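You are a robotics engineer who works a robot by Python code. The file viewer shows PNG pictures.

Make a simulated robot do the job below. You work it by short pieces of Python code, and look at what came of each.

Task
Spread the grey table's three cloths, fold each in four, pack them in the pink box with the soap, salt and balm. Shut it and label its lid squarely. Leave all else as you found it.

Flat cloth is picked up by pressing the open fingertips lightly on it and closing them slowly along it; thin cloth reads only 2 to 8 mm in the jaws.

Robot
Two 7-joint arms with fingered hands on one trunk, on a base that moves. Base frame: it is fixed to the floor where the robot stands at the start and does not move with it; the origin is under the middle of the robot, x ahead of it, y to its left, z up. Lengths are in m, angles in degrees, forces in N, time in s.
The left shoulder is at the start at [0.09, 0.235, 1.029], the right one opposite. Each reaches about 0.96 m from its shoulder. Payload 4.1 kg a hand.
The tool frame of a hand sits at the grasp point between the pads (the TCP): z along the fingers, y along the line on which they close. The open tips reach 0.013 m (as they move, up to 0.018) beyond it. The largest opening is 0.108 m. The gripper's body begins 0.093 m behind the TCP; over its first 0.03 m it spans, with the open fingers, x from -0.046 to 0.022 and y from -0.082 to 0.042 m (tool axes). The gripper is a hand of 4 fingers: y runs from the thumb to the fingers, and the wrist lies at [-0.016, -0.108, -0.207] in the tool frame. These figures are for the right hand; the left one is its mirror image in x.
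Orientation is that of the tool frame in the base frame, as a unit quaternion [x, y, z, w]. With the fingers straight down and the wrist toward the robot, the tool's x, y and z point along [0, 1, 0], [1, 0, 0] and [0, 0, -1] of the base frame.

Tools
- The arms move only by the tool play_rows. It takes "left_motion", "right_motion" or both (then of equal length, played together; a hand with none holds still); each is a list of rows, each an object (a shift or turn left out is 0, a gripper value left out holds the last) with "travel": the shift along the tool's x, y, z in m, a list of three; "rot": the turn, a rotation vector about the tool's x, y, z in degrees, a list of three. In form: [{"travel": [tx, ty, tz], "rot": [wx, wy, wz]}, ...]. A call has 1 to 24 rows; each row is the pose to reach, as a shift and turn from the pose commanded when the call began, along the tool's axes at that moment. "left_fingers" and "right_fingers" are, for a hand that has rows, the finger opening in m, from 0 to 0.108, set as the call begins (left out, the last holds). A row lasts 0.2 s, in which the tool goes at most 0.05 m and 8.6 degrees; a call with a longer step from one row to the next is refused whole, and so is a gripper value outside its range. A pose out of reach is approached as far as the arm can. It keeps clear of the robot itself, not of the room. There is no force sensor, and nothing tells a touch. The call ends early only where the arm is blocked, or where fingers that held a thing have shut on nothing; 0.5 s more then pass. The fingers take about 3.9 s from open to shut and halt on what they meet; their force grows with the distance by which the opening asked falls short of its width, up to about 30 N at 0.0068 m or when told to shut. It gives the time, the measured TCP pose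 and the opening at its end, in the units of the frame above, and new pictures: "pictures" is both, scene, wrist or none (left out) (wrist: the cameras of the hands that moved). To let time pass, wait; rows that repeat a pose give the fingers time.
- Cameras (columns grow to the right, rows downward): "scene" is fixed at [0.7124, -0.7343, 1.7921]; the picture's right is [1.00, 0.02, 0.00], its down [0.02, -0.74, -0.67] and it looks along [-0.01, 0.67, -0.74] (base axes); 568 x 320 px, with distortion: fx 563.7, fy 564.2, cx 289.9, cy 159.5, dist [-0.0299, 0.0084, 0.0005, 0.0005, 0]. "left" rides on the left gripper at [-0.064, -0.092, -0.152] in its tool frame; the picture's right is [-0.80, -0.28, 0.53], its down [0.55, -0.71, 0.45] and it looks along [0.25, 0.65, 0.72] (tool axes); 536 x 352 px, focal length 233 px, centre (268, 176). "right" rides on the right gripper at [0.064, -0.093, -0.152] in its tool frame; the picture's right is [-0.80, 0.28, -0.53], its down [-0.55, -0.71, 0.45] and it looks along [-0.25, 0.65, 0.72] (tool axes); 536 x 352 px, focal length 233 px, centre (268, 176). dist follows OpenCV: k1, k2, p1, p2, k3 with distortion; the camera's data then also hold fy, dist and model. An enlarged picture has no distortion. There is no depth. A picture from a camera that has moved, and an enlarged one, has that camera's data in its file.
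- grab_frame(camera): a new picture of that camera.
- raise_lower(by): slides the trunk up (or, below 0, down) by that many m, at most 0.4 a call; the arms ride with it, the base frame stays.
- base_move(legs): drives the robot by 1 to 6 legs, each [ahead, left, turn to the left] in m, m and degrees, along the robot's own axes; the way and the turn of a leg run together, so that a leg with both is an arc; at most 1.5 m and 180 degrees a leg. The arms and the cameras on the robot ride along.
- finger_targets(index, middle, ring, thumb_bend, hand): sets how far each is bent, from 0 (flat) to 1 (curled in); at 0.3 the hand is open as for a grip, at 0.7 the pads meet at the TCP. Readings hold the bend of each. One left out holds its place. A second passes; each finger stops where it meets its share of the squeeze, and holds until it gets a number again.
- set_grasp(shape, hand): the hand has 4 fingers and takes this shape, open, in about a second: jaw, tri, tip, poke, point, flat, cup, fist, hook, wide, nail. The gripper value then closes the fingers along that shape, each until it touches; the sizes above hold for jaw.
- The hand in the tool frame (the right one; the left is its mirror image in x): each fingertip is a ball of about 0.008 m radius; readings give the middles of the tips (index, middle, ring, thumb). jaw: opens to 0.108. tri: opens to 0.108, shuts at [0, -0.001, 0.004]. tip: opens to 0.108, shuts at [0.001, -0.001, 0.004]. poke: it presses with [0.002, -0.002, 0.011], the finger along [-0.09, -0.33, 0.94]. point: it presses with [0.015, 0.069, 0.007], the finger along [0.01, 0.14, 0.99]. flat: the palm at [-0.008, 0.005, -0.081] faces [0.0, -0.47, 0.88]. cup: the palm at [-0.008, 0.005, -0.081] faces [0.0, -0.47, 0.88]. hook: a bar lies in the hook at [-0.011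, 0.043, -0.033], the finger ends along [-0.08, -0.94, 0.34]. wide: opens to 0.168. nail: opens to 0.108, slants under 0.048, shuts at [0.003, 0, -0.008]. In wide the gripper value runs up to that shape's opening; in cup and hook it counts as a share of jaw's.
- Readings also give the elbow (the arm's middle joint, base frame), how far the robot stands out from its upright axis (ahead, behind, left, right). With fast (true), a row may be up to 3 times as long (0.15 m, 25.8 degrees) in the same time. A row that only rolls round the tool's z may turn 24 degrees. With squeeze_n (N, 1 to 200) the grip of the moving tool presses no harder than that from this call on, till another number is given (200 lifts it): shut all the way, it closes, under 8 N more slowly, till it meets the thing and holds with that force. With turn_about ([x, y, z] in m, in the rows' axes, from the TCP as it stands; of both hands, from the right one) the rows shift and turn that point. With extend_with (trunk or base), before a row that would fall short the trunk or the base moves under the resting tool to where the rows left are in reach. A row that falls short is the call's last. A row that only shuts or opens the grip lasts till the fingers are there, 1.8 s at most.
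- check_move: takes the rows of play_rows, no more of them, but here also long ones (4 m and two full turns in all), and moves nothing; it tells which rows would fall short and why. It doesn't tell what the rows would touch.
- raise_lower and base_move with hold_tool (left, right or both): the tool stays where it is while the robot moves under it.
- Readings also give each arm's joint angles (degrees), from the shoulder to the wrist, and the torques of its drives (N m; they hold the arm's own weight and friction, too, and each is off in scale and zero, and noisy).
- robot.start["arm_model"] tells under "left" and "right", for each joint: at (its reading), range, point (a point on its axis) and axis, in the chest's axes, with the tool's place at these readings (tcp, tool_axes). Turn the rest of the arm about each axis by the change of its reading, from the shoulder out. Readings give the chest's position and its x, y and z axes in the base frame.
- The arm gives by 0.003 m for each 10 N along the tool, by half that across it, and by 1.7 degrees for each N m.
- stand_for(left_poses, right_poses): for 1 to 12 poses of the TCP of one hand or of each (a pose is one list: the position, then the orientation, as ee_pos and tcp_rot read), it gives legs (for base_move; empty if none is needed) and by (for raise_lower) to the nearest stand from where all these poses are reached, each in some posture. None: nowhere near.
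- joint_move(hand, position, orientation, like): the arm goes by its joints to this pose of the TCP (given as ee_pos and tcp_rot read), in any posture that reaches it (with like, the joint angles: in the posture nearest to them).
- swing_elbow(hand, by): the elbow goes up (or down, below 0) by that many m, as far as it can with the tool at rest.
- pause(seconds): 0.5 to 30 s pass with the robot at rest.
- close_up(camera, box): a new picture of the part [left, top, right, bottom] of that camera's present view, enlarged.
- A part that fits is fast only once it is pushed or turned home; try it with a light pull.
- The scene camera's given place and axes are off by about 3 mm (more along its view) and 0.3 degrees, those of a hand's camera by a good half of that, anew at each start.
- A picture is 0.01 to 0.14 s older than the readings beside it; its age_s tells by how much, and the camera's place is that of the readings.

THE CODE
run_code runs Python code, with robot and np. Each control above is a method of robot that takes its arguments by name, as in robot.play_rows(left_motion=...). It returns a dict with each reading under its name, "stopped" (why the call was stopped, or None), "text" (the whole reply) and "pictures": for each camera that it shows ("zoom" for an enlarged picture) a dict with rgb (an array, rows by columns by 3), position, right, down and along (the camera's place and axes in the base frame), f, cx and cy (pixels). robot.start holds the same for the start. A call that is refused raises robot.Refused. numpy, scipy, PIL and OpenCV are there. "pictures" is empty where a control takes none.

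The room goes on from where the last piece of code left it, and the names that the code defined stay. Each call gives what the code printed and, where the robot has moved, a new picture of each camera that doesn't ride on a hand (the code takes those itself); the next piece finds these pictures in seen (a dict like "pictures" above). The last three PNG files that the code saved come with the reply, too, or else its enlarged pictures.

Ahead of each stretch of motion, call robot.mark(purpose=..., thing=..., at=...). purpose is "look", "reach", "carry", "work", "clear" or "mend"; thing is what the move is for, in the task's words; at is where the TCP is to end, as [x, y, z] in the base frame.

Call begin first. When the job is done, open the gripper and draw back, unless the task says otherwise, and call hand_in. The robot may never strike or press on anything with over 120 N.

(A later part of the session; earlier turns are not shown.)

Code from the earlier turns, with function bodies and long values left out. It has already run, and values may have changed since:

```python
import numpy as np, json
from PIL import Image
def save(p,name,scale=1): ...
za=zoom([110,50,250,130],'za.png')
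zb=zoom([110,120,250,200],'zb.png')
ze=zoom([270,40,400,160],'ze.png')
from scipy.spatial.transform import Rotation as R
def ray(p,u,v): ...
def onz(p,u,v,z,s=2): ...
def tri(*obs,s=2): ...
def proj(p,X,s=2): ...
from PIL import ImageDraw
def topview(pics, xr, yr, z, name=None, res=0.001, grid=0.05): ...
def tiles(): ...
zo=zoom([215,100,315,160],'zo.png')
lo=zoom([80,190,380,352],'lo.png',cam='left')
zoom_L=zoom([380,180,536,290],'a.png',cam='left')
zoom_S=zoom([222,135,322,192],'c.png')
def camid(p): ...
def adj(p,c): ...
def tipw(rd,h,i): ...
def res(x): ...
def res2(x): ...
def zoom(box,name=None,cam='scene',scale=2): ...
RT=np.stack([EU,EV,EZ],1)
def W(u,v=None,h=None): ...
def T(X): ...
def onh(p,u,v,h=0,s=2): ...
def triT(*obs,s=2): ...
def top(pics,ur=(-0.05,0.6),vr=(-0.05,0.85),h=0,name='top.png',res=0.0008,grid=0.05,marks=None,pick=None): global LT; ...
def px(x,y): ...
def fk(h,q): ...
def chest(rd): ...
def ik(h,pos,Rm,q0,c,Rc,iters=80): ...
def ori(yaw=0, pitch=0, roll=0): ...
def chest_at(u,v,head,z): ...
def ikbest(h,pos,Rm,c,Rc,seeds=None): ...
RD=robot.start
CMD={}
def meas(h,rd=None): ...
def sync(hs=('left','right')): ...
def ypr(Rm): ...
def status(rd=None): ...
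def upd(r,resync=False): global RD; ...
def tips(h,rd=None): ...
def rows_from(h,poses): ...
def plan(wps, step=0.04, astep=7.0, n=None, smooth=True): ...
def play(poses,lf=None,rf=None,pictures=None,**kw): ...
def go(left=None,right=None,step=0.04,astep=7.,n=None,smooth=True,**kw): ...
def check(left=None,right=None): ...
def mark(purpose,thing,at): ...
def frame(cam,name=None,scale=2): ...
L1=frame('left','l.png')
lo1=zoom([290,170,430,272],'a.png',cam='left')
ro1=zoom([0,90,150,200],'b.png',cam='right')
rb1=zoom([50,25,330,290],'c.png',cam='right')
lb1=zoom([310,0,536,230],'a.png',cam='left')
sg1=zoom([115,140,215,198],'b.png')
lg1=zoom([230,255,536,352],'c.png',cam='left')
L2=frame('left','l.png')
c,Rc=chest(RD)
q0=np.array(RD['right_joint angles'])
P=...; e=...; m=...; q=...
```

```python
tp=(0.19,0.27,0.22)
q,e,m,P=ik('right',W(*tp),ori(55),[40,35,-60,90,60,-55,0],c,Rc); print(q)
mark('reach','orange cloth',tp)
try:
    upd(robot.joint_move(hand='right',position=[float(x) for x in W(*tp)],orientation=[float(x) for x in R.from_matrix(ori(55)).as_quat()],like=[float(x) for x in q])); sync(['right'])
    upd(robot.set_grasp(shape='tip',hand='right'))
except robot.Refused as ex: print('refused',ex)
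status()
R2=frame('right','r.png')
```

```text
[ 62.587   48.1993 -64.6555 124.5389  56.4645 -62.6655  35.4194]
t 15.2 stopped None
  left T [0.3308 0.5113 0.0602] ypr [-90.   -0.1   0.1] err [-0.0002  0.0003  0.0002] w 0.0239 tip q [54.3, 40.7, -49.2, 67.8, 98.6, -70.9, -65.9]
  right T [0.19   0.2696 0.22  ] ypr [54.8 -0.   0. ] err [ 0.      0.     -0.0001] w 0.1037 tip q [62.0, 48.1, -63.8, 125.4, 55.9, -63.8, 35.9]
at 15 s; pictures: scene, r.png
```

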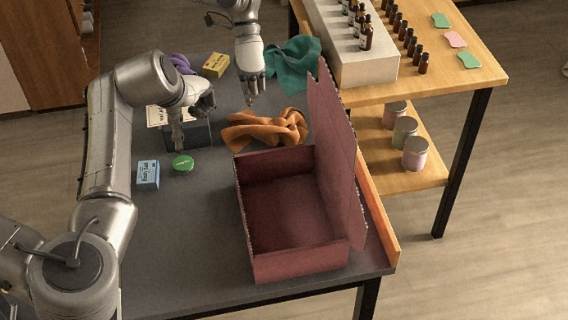

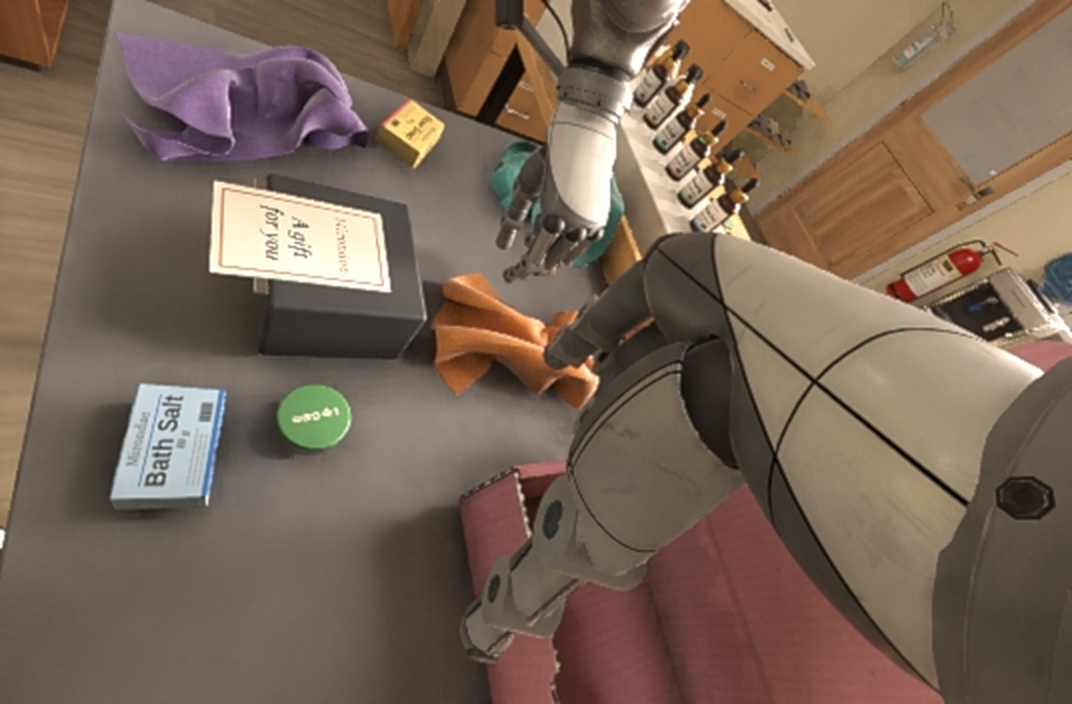

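```python
rp2=zoom([40,5,240,100],None,cam='right'); rl2=zoom([90,75,230,185],None,cam='right'); rg2=zoom([45,180,195,265],None,cam='right')
tq0=np.array(RD['left_joint torques'])
mark('reach','orange cloth',(0.331,0.508,0.0125))
go(left=[((0.331,0.513,0.03),(-90,0,0)),((0.331,0.508,0.0125),(-90,0,0))],step=[0.02,0.008])
status(); print(RD['left_fingertips'],RD['left_bend']); print(tips('left')); print(np.array(RD['left_joint torques'])-tq0)
z1=zoom([220,150,350,270],'l.png',cam='left'); z2=zoom([200,100,310,200],'r.png',cam='right')
```

```text
t 16.5 stopped None
  left T [0.3311 0.509  0.014 ] ypr [-90.    0.    0.1] err [0.0001 0.001  0.0015] w 0.0239 tip q [52.8, 36.5, -49.3, 60.9, 97.3, -69.3, -71.1]
  right T [0.1897 0.2695 0.2202] ypr [54.8  0.  -0.1] err [-0.0003 -0.0001  0.0001] w 0.1037 tip q [62.0, 48.1, -63.8, 125.4, 55.9, -63.8, 35.9]
[[-0.0005, 0.0187, 0.0044], [0.0101, -0.0039, -0.0513], [0.0276, -0.0068, -0.0603], [0.0006, -0.0214, 0.0032]] [0.61, 0.93, 0.95, 0.61]
[[0.3306 0.4903 0.0096]
 [0.3411 0.5129 0.0653]
 [0.3586 0.5158 0.0744]
 [0.3317 0.5304 0.0108]]
[-1.73 -0.39 -0.92 -0.59 -0.12 -0.08 -0.15]
at 16 s; pictures: scene, l.png, r.png
```

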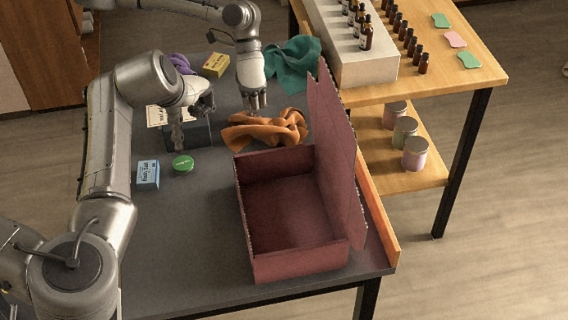

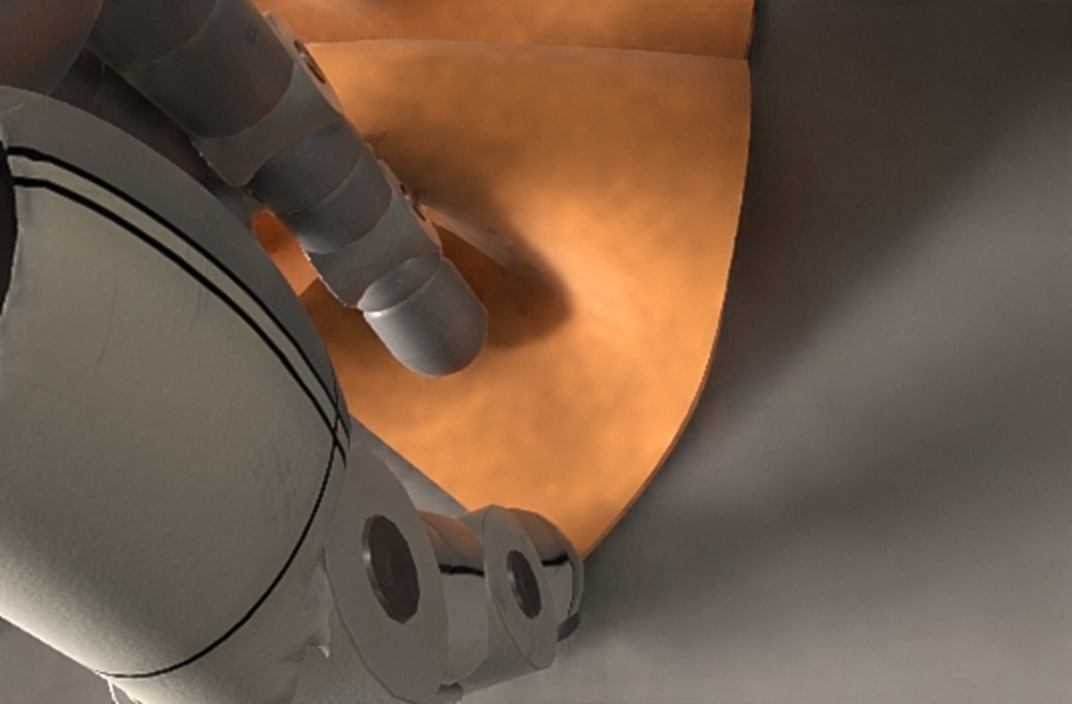

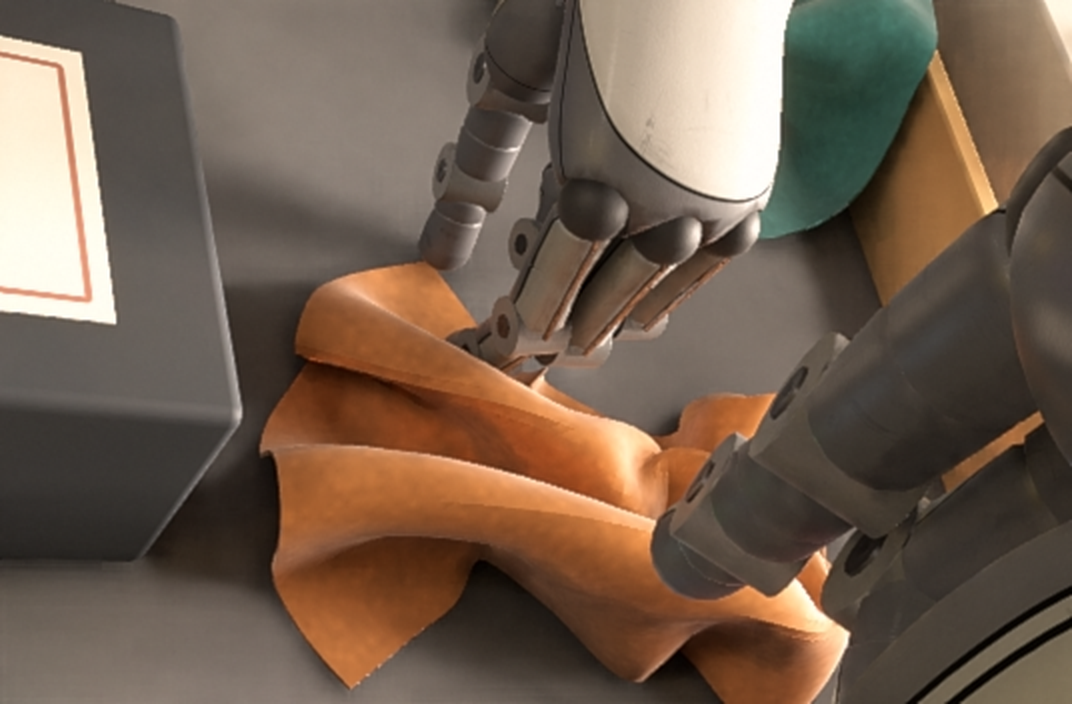

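```python
go(left=[((0.331,0.508,0.012),(-90,-1.5,0))],n=1)
p=CMD['left']; play({'left':[p]*6},lf=0.0)
status(); print(RD['left_fingertips'],RD['left_bend']); print(tips('left'))
z1=zoom([220,150,350,270],'l.png',cam='left'); z2=zoom([200,100,310,200],'r.png',cam='right')
```

```text
t 20.3 stopped None
  left T [0.3309 0.5085 0.0138] ypr [-90.   -1.5  -0.1] err [-0.0001  0.0005  0.0018] w 0.0 tip q [53.2, 36.4, -50.2, 61.4, 96.2, -69.3, -69.7]
  right T [0.1899 0.2694 0.2201] ypr [54.8 -0.   0. ] err [-0.0001 -0.0002  0.    ] w 0.1037 tip q [62.0, 48.1, -63.8, 125.4, 55.9, -63.7, 35.8]
[[-0.0024, 0.0036, 0.0042], [0.0099, -0.003, -0.0638], [0.0277, -0.0035, -0.0712], [-0.0016, -0.0052, 0.0038]] [0.69, 1.0, 1.0, 0.7]
[[0.3285 0.5051 0.0095]
 [0.3408 0.5099 0.0776]
 [0.3586 0.5102 0.085 ]
 [0.3293 0.5138 0.0101]]
at 20 s; pictures: scene, l.png, r.png
```

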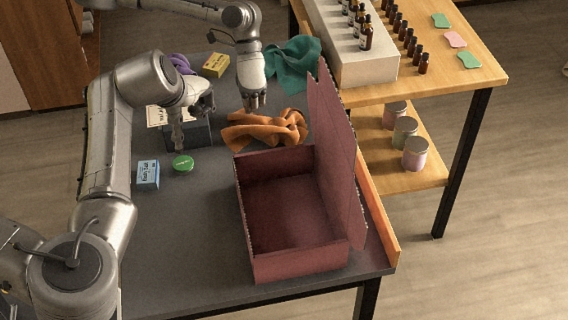

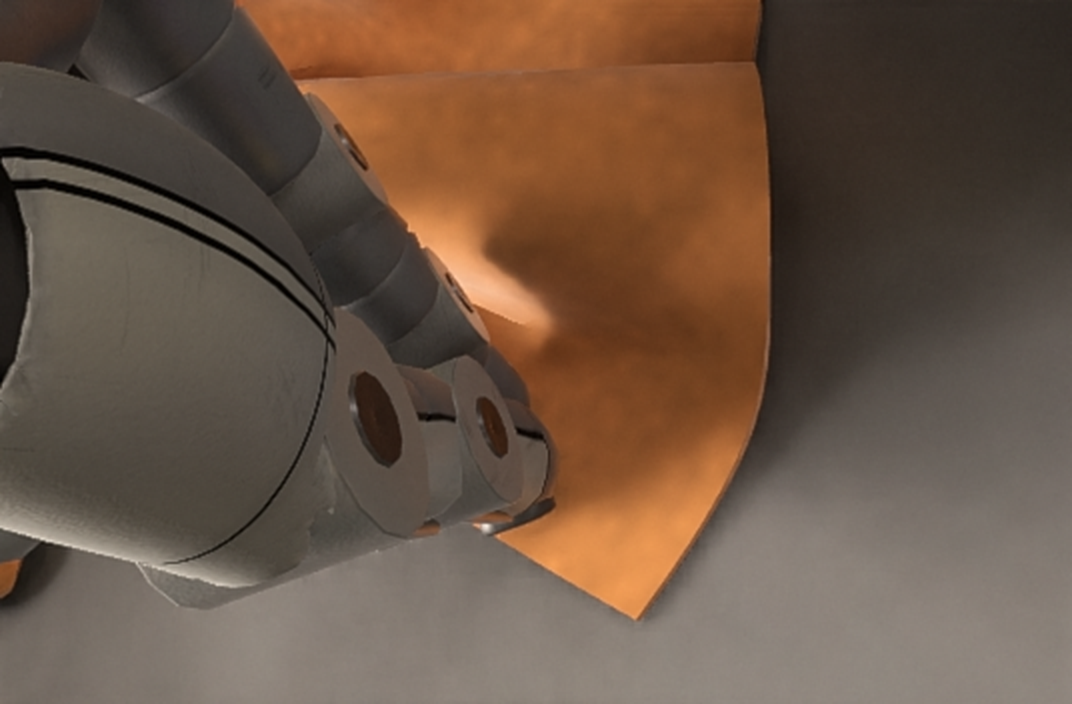

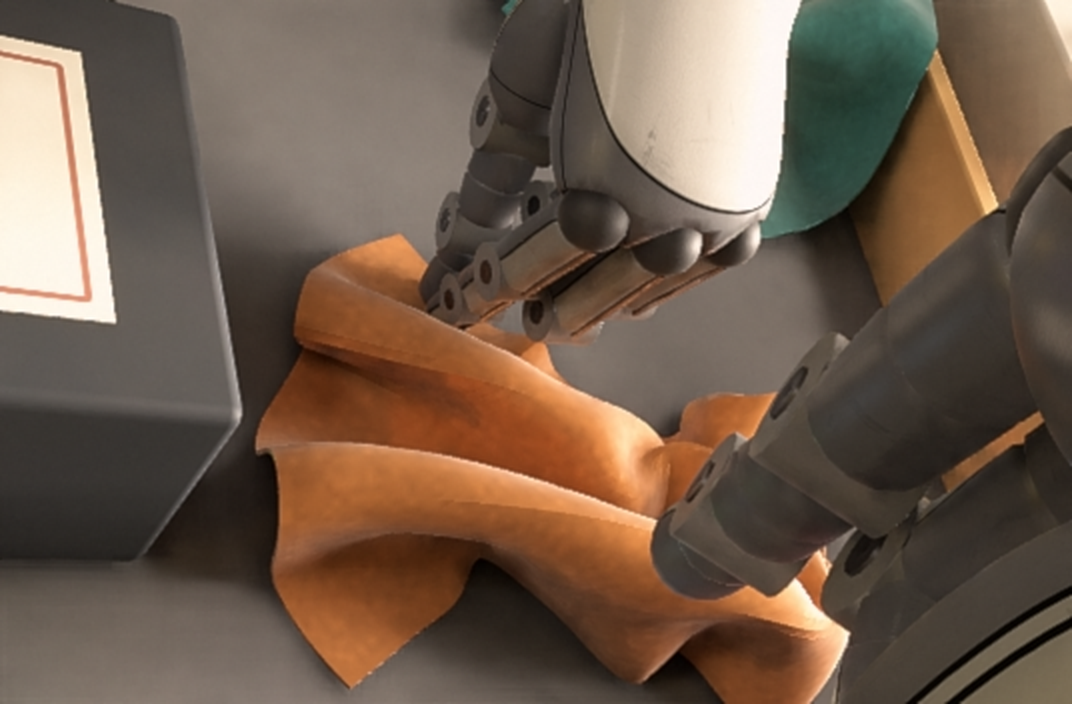

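```python
mark('mend','orange cloth',(0.331,0.508,0.03))
go(left=[((0.331,0.508,0.03),(-90,-1.5,0))],step=0.01)
status(); print(RD['left_fingertips'],RD['left_bend']); print(tips('left'))
z1=zoom([220,150,350,270],'l.png',cam='left'); z2=zoom([200,100,310,200],'r.png',cam='right'); z3=zoom([210,85,300,140],'s.png')
```

```text
t 21.3 stopped None
  left T [0.3307 0.5093 0.0303] ypr [-90.   -1.6  -0.2] err [-0.0003  0.0013  0.0003] w 0.0 tip q [53.5, 37.9, -49.8, 64.4, 96.1, -70.1, -67.5]
  right T [0.1903 0.2695 0.2199] ypr [54.8 -0.   0. ] err [ 0.0003 -0.0001 -0.0002] w 0.1037 tip q [62.0, 48.2, -63.8, 125.4, 55.9, -63.8, 35.9]
[[-0.0027, 0.0048, 0.0044], [0.0091, -0.0041, -0.06], [0.0266, -0.0061, -0.0668], [-0.0016, -0.0058, 0.0042]] [0.7, 0.98, 1.0, 0.7]
[[0.328  0.5046 0.0258]
 [0.34   0.5117 0.0904]
 [0.3575 0.5135 0.0972]
 [0.3291 0.5152 0.0263]]
at 22 s; pictures: scene, l.png, r.png, s.png
```

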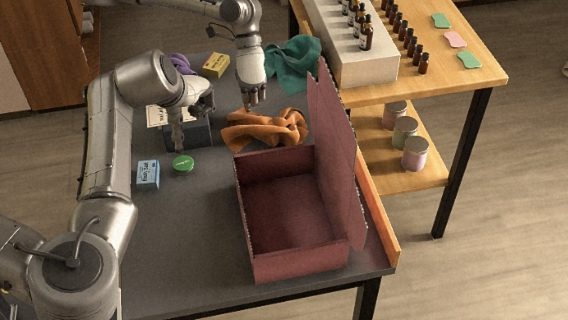

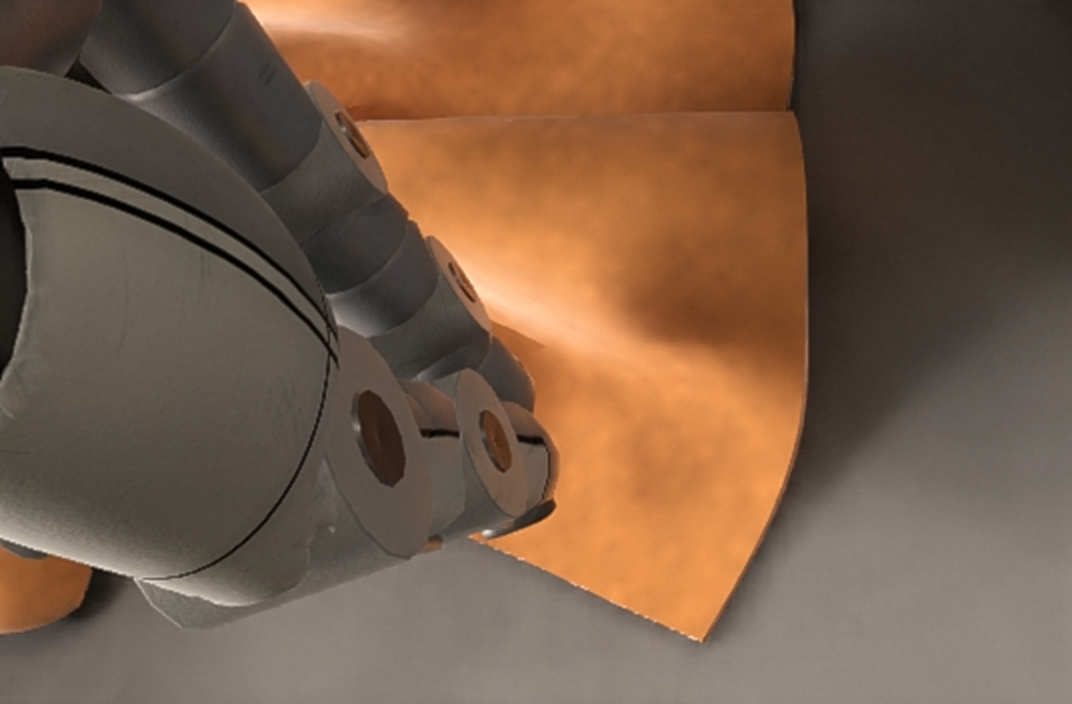

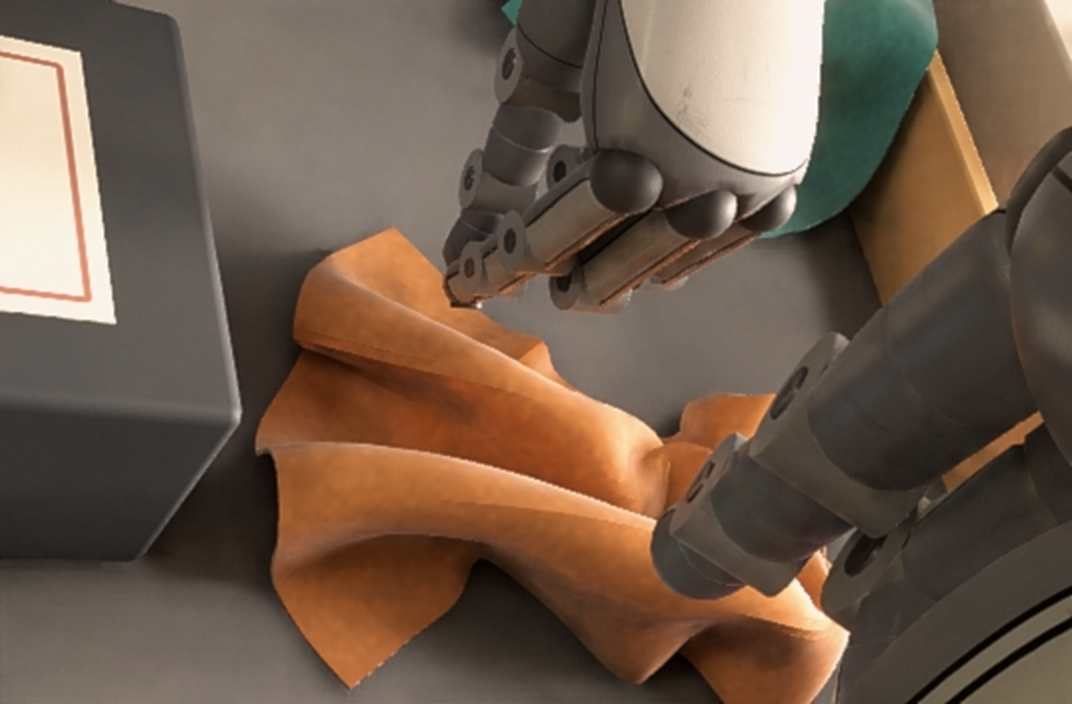

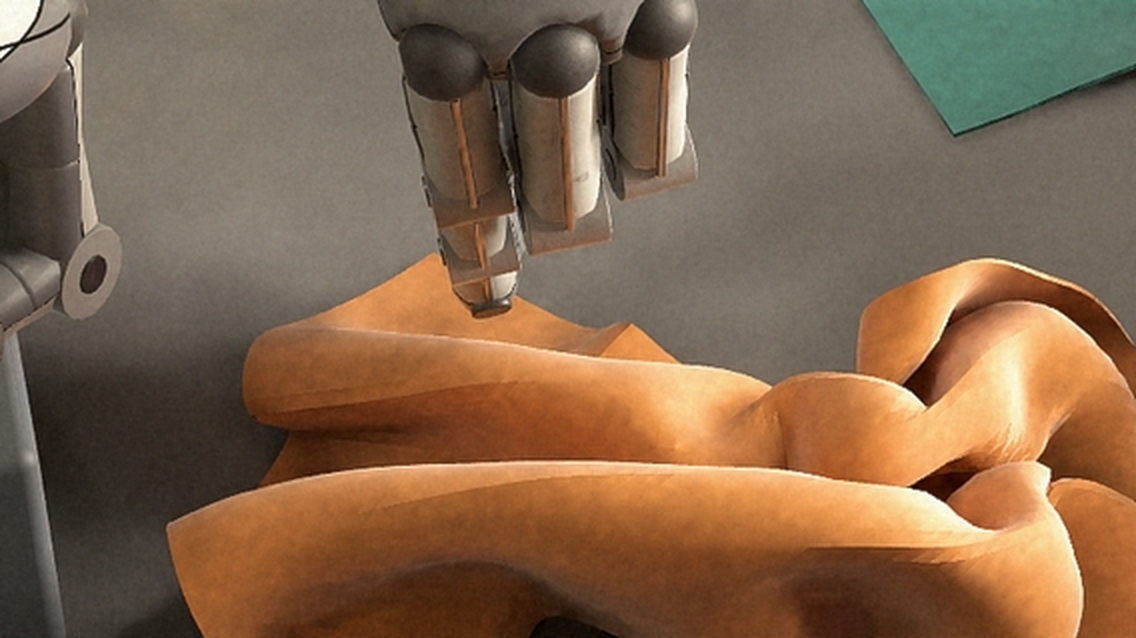

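```python
print(triT((z1,703,641),(z2,393,229),(z3,436,254)))
print(triT((z2,540,340),(z3,629,323)))
print(onh(z1,475,538,0.003),onh(z1,775,520,0.01))
_=top([z2],(0.22,0.42),(0.38,0.58),h=0.004,res=0.0004,grid=0.02)
```

```text
(array([0.3209, 0.5387, 0.0002]), [0.0006, 0.0017, 0.0017])
(array([0.3569, 0.4917, 0.015 ]), [0.0014, 0.0014])
[0.346  0.5103 0.003 ] [0.302  0.5329 0.01  ]
at 22 s; pictures: top.png
```

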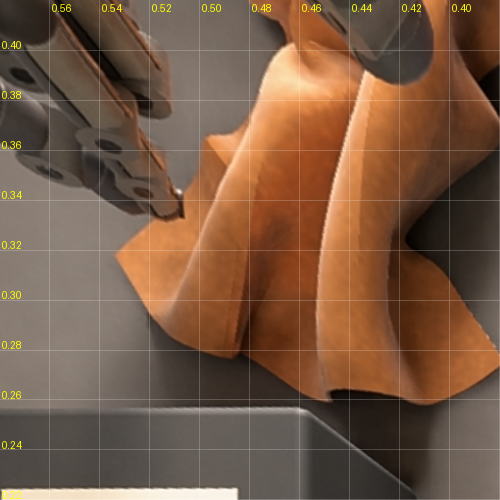

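```python
mark('mend','orange cloth',(0.320,0.512,0.010))
go(left=[((0.320,0.516,0.03),(-93,-2.2,0))],n=4,lf=0.024)
print(RD['left_fingertips'])
go(left=[((0.320,0.512,0.016),(-93,-2.2,0)),((0.320,0.512,0.0098),(-93,-2.2,0))],step=[0.01,0.004])
status(); print(RD['left_fingertips'],RD['left_bend']); print(tips('left'))
z1=zoom([220,150,350,270],'l.png',cam='left'); z2=zoom([200,100,310,200],'r.png',cam='right')
```

```text
[[0.0001, 0.021, 0.0046], [0.0085, -0.0037, -0.0508], [0.0276, -0.0075, -0.0601], [0.0004, -0.0216, 0.0037]]
t 25.0 stopped None
  left T [0.3196 0.5118 0.0113] ypr [-92.9  -2.2  -0. ] err [-0.0004 -0.0002  0.0015] w 0.02 tip q [52.8, 38.0, -51.8, 64.3, 96.9, -69.6, -70.8]
  right T [0.1905 0.2696 0.2196] ypr [54.8 -0.   0. ] err [ 0.0005 -0.     -0.0005] w 0.1037 tip q [62.0, 48.1, -63.8, 125.4, 56.0, -63.7, 35.8]
[[-0.0019, 0.0081, 0.0002], [0.0092, -0.004, -0.0553], [0.0272, -0.0088, -0.0635], [-0.0013, -0.0097, 0.0007]] [0.71, 0.95, 0.97, 0.63]
[[0.3173 0.5038 0.0108]
 [0.3289 0.5132 0.0667]
 [0.3471 0.5168 0.0751]
 [0.3188 0.5215 0.011 ]]
at 25 s; pictures: scene, l.png, r.png
```

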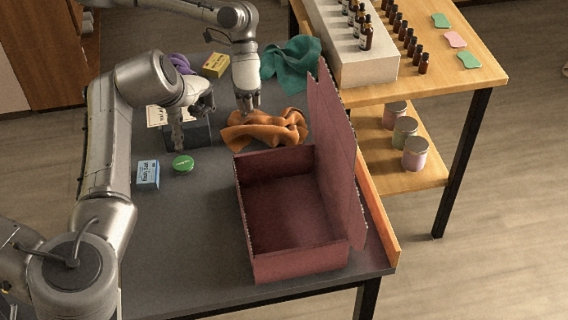

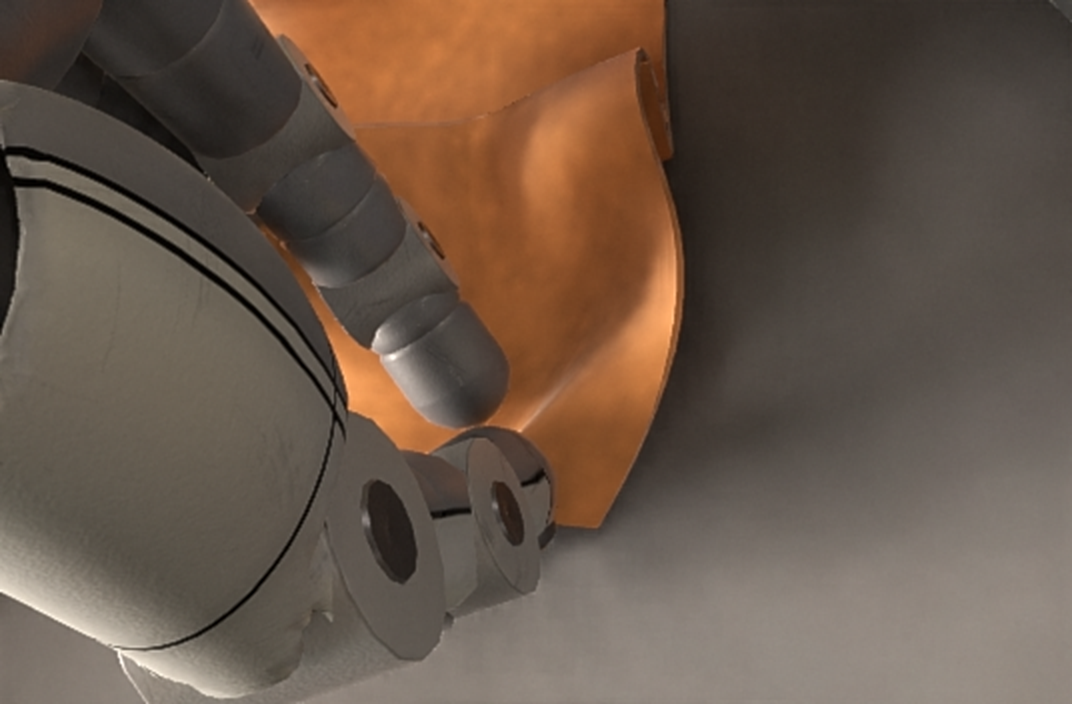

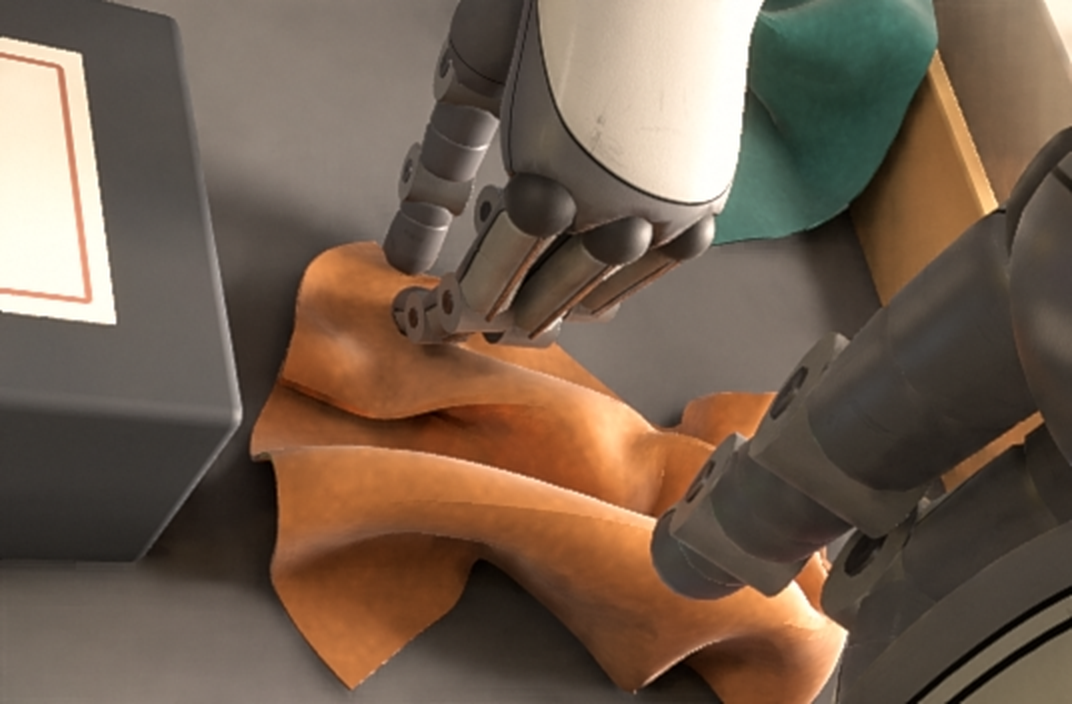

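```python
def overlay(p,pts,name,r=0.008,scale=2):
    im=Image.fromarray(p['rgb']); im=im.resize((im.width*scale,im.height*scale),Image.LANCZOS); d=ImageDraw.Draw(im)
    for X in pts:
        X=W(np.array(X,float)); uv=proj(p,X,scale); rr_=r*p['f']*scale/((X-p['position'])@p['along'])
        d.ellipse([uv[0]-rr_,uv[1]-rr_,uv[0]+rr_,uv[1]+rr_],outline=(0,255,255))
    im.save(name)
z3=zoom([210,85,300,140])
tp=tips('left')[[0,3]]
overlay(z1,tp,'l.png'); overlay(z2,tp,'r.png'); overlay(z3,tp,'s.png')
print(onh(z1,600,527,0.002))
```

```text
[0.3102 0.5301 0.002 ]
at 25 s; pictures: l.png, r.png, s.png
```

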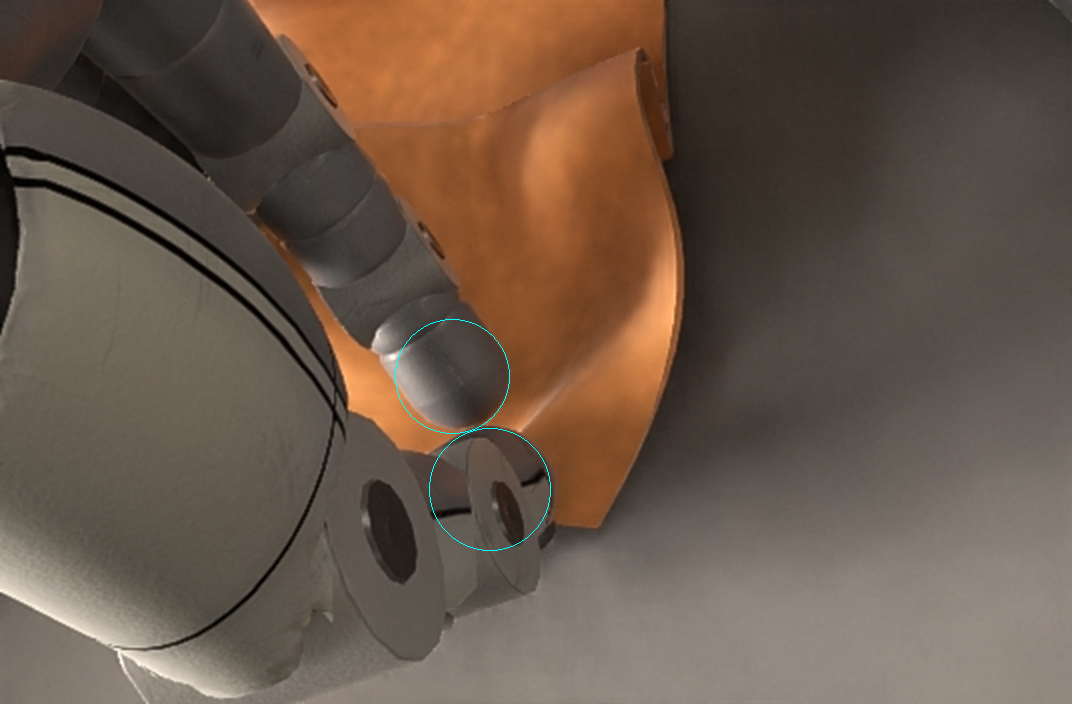

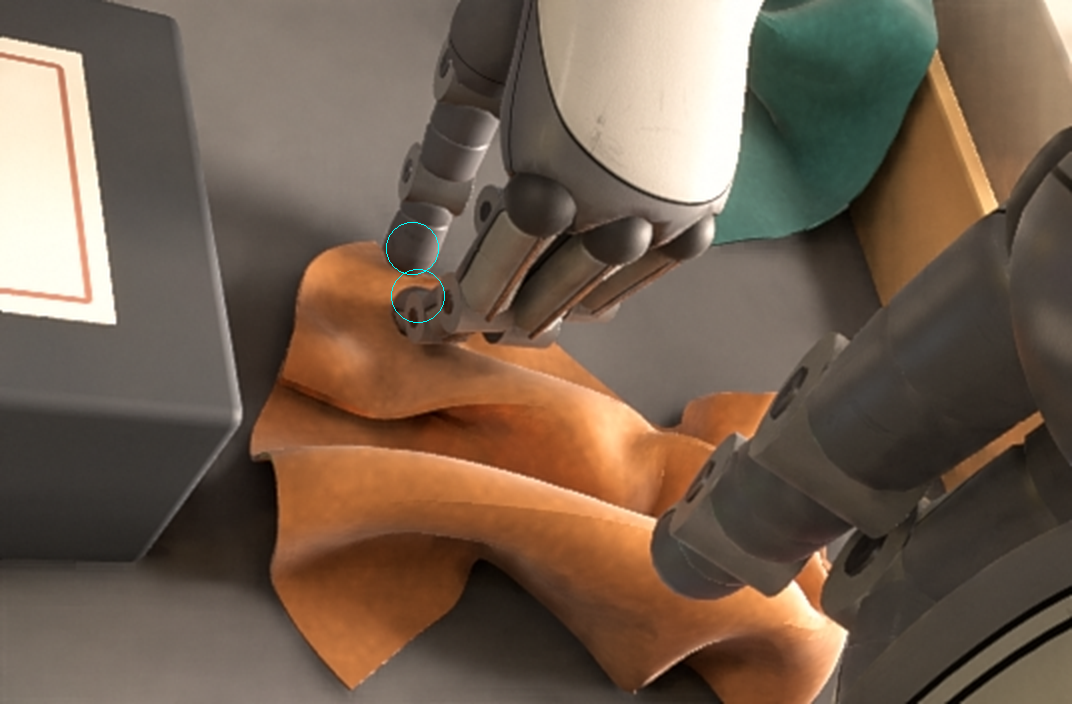

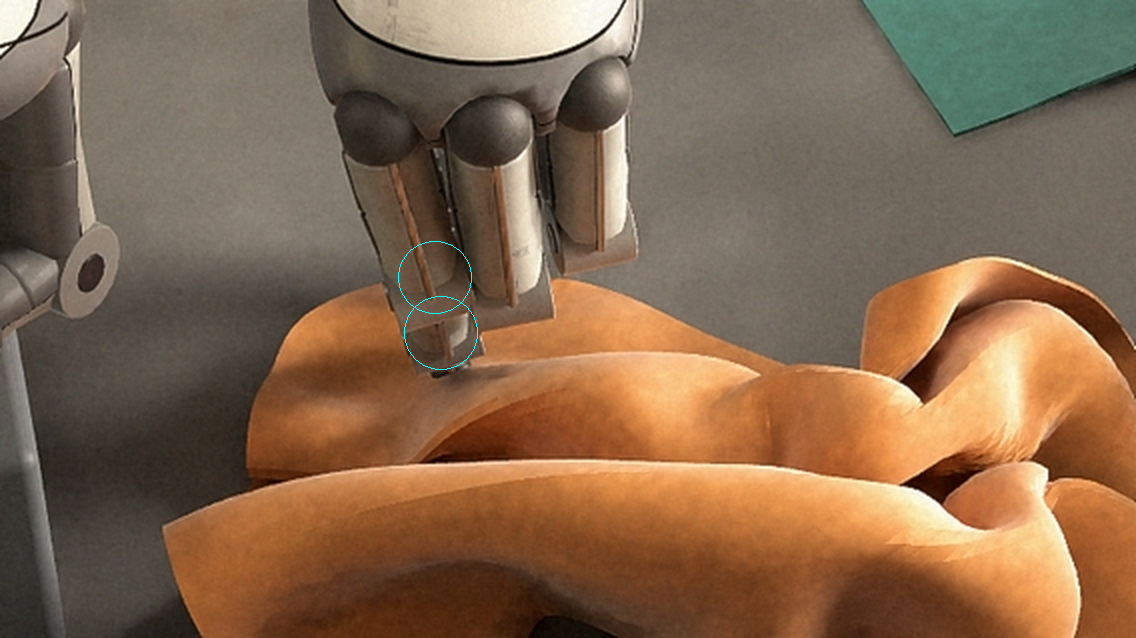

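```python
p=CMD['left']; play({'left':[p]*3},lf=0.0)
print(RD['t'],RD['left_gripper_width'],RD['left_fingertips'],RD['left_bend']); print(tips('left'))
z1=zoom([220,150,350,270],'l0.png',cam='left')
go(left=[((0.320,0.516,0.03),(-93,-2.2,0))],step=0.008)
status(); print(RD['left_fingertips'],RD['left_bend'])
z1=zoom([220,150,350,270],'l.png',cam='left'); z2=zoom([200,100,310,200],'r.png',cam='right')
```

```text
26.6 0.0078 [[-0.0021, 0.0058, 0.0031], [0.0093, -0.0016, -0.0629], [0.0265, -0.0046, -0.0695], [-0.0011, -0.0095, 0.001]] [0.71, 1.0, 1.0, 0.67]
[[0.3163 0.5069 0.009 ]
 [0.3278 0.5112 0.0752]
 [0.3451 0.5131 0.082 ]
 [0.318  0.522  0.0117]]
t 27.7 stopped None
  left T [0.3186 0.5166 0.031 ] ypr [-92.9  -2.3   0.1] err [-0.0014  0.0006  0.001 ] w 0.0036 tip q [53.0, 40.0, -51.1, 67.4, 97.1, -70.6, -68.7]
  right T [0.1902 0.2695 0.22  ] ypr [54.8 -0.   0. ] err [ 0.0002 -0.     -0.0001] w 0.1037 tip q [62.0, 48.2, -63.8, 125.4, 56.0, -63.8, 35.9]
[[-0.0021, 0.0058, 0.0031], [0.0092, -0.0029, -0.0633], [0.0265, -0.0046, -0.0695], [-0.0008, -0.0099, 0.0023]] [0.71, 1.0, 1.0, 0.68]
at 28 s; pictures: scene, l0.png, l.png, r.png
```

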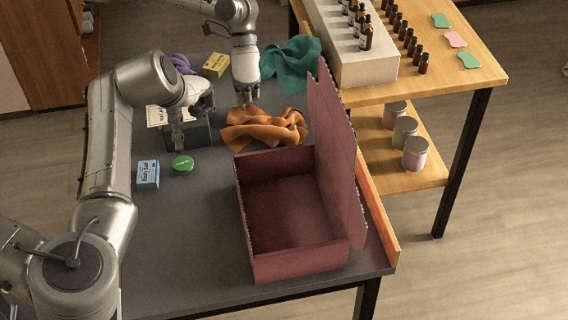

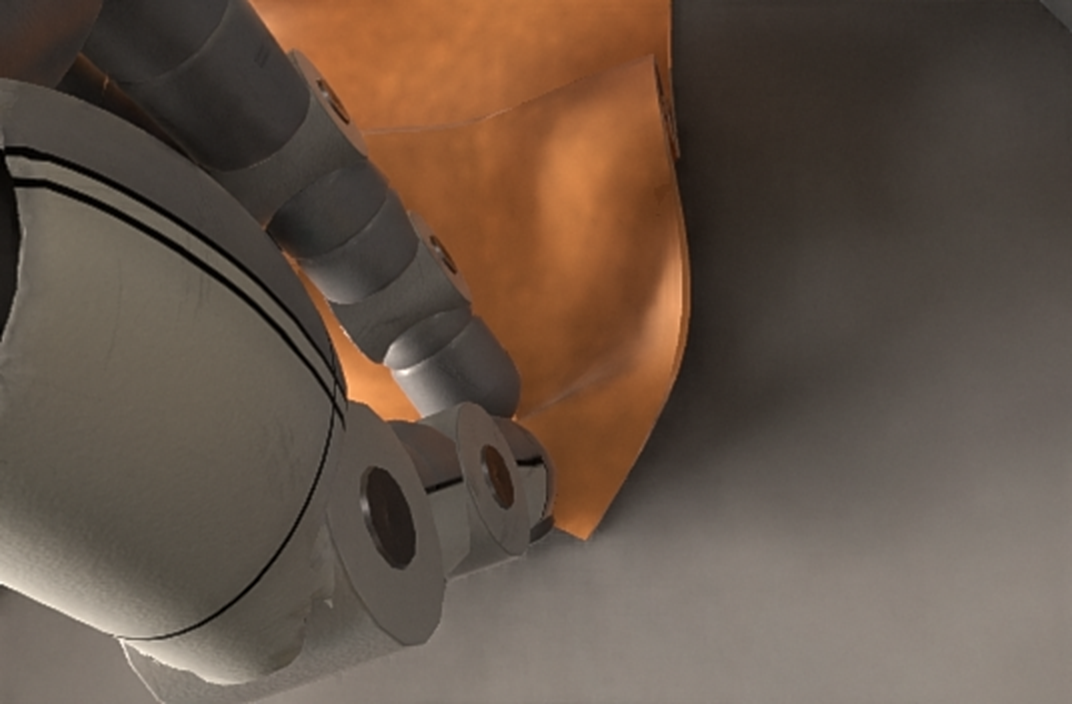

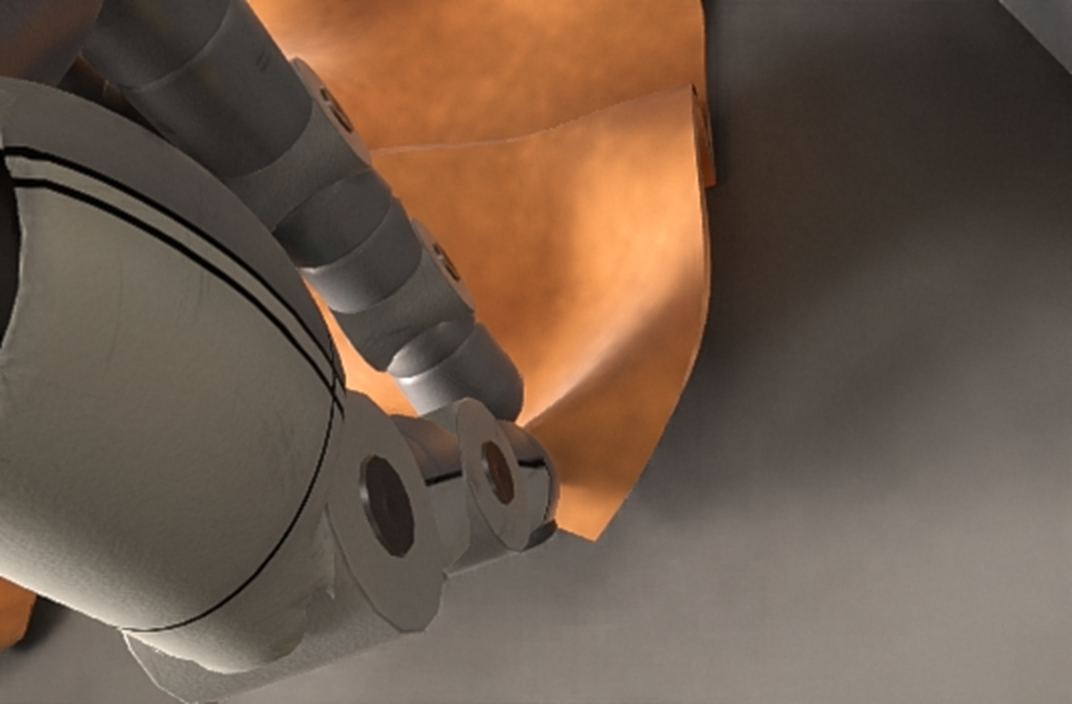

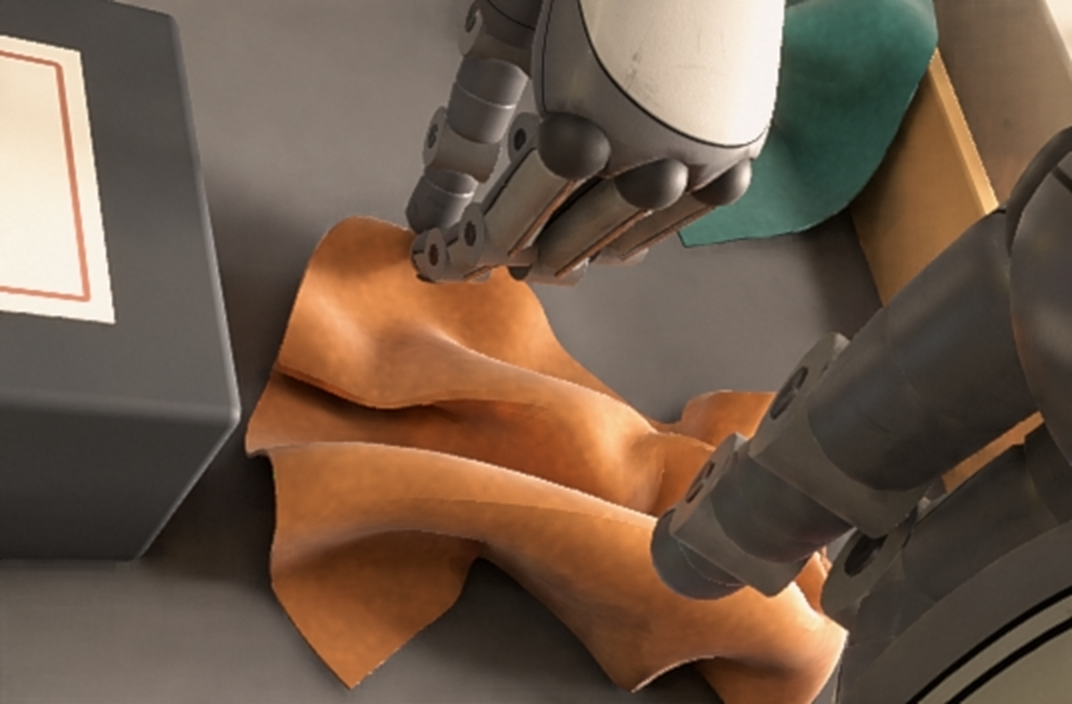

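```python
mark('work','orange cloth',(0.305,0.60,0.05))
go(left=[((0.315,0.555,0.05),(-80,0,0)),((0.305,0.60,0.05),(-68,0,0))],
   right=[((0.235,0.335,0.165),(60,0,0)),((0.275,0.385,0.085),(65,0,0))],step=0.012,rf=0.036)
status(); print(RD['right_fingertips'])
z1=zoom([200,60,480,280],'l.png',cam='left'); z2=zoom([100,100,330,300],'r.png',cam='right'); z3=zoom([200,70,320,160],'s.png')
```

```text
t 31.6 stopped None
  left T [0.304  0.6009 0.0508] ypr [-67.9   0.4   0. ] err [-0.001   0.0009  0.0008] w 0.0 tip q [43.2, 53.1, -45.7, 82.2, 93.2, -58.1, -46.4]
  right T [0.2744 0.386  0.085 ] ypr [65.3 -0.3  0.2] err [-0.0006  0.001   0.    ] w 0.0325 tip q [63.0, 25.1, -72.0, 89.0, 60.0, -49.2, 11.8]
[[0.0, 0.0258, 0.0051], [-0.0094, -0.0039, -0.0509], [-0.0273, -0.0077, -0.0594], [-0.0016, -0.0256, 0.0029]]
at 32 s; pictures: scene, l.png, r.png, s.png
```

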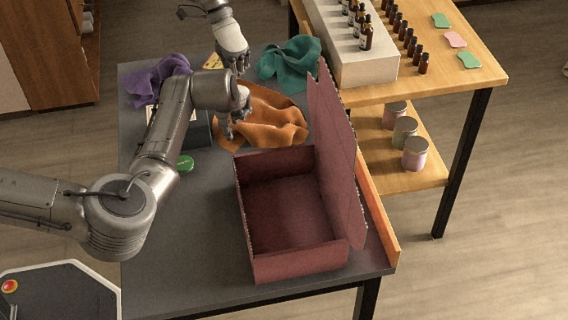

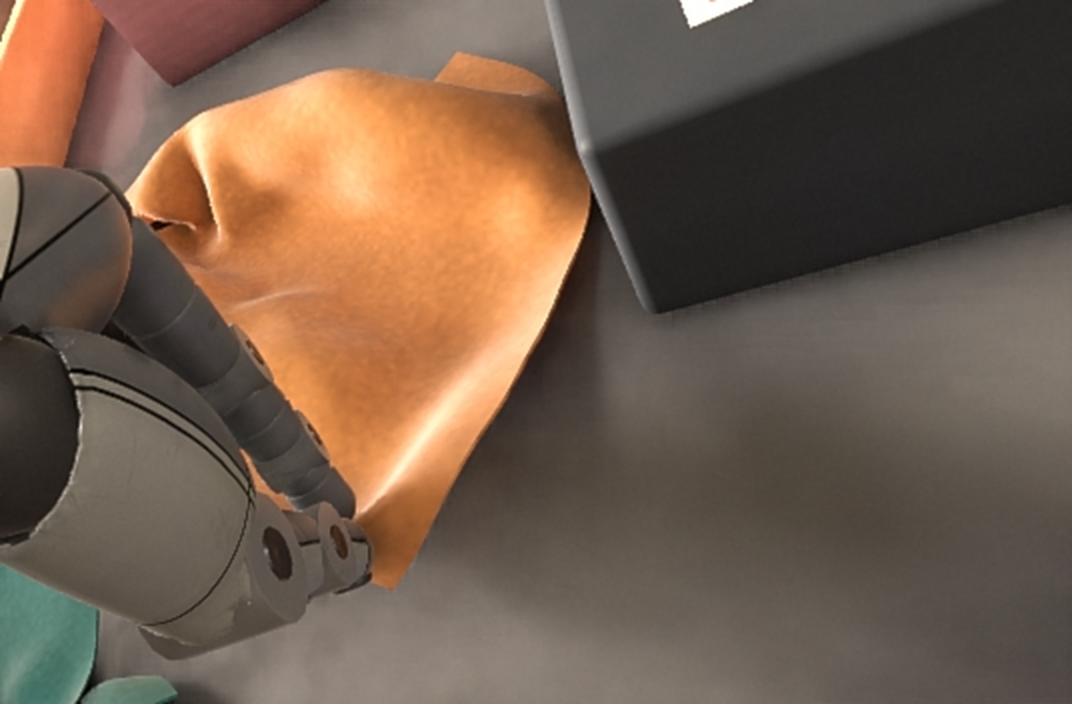

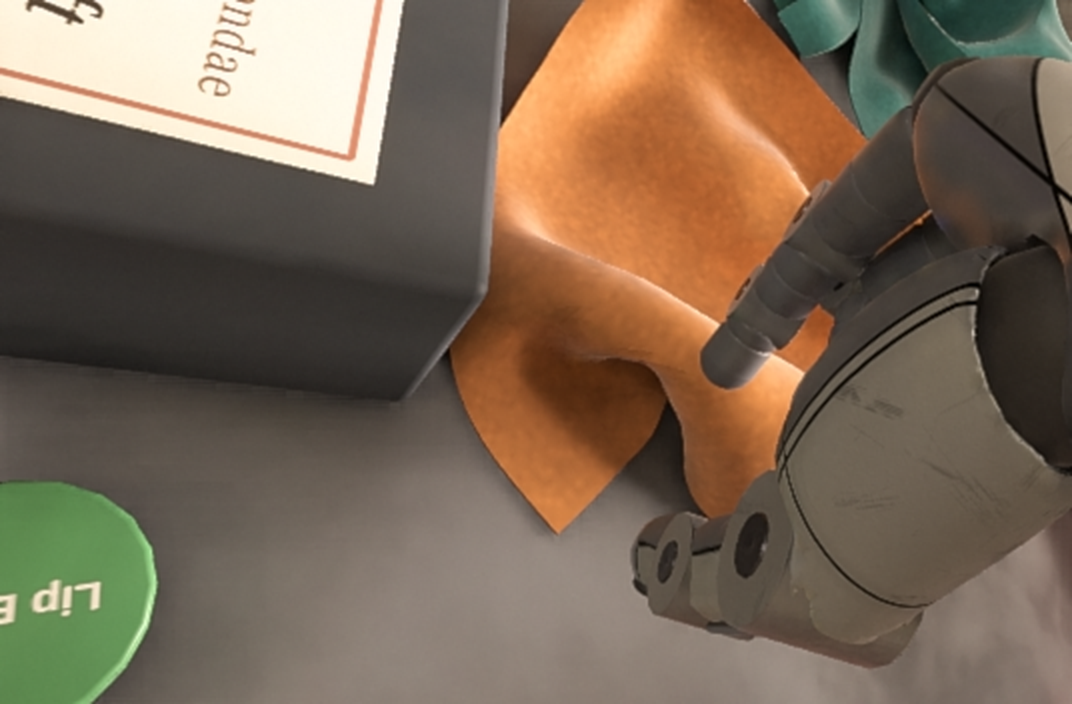

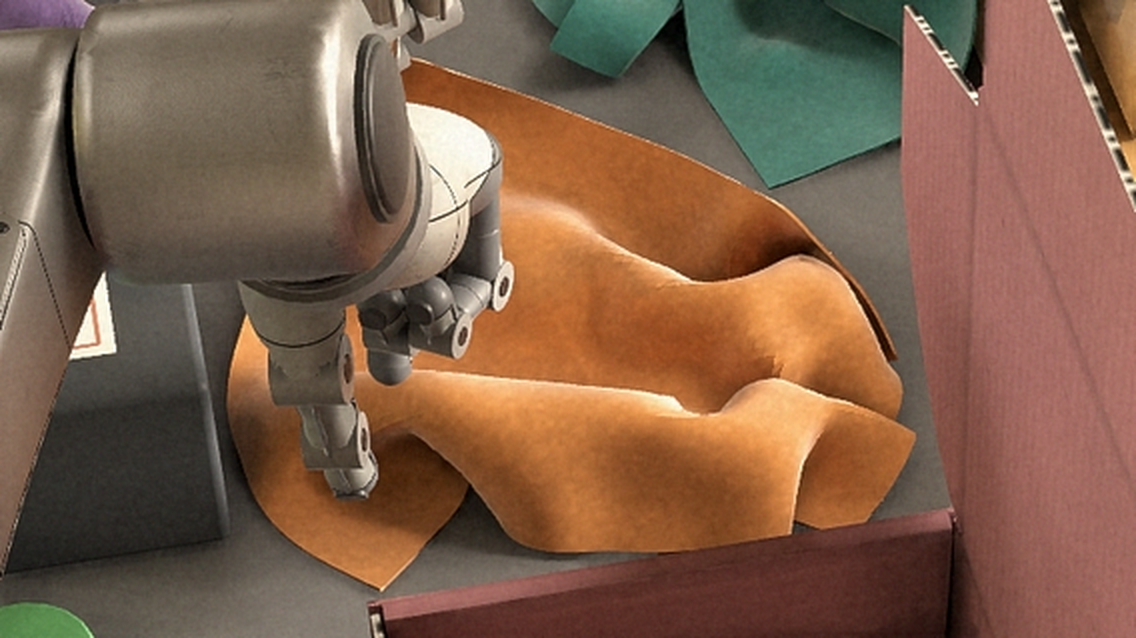

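```python
print('A',triT((z1,457,52),(z2,559,534),(z3,383,590)))
print('side fold',triT((z2,668,400),(z3,468,487)))
print('Bc',onh(z1,390,590,0.035), RD['left_fingertips'])
print('far',onh(z3,915,435,0.002),onh(z3,897,360,0.002))
_=top([z2],(0.2,0.42),(0.34,0.58),h=0.002,res=0.0004,grid=0.02)
```

```text
A (array([0.2725, 0.381 , 0.0025]), [0.0007, 0.0009, 0.0005])
side fold (array([0.3096, 0.4264, 0.0012]), [0.0016, 0.0016])
Bc [0.2929 0.6146 0.035 ] [[-0.0028, 0.0054, 0.0046], [0.0092, -0.0029, -0.0633], [0.0265, -0.0046, -0.0695], [-0.0011, -0.0101, 0.0039]]
far [0.4653 0.4147 0.002 ] [0.4679 0.4529 0.002 ]
at 32 s; pictures: top.png
```

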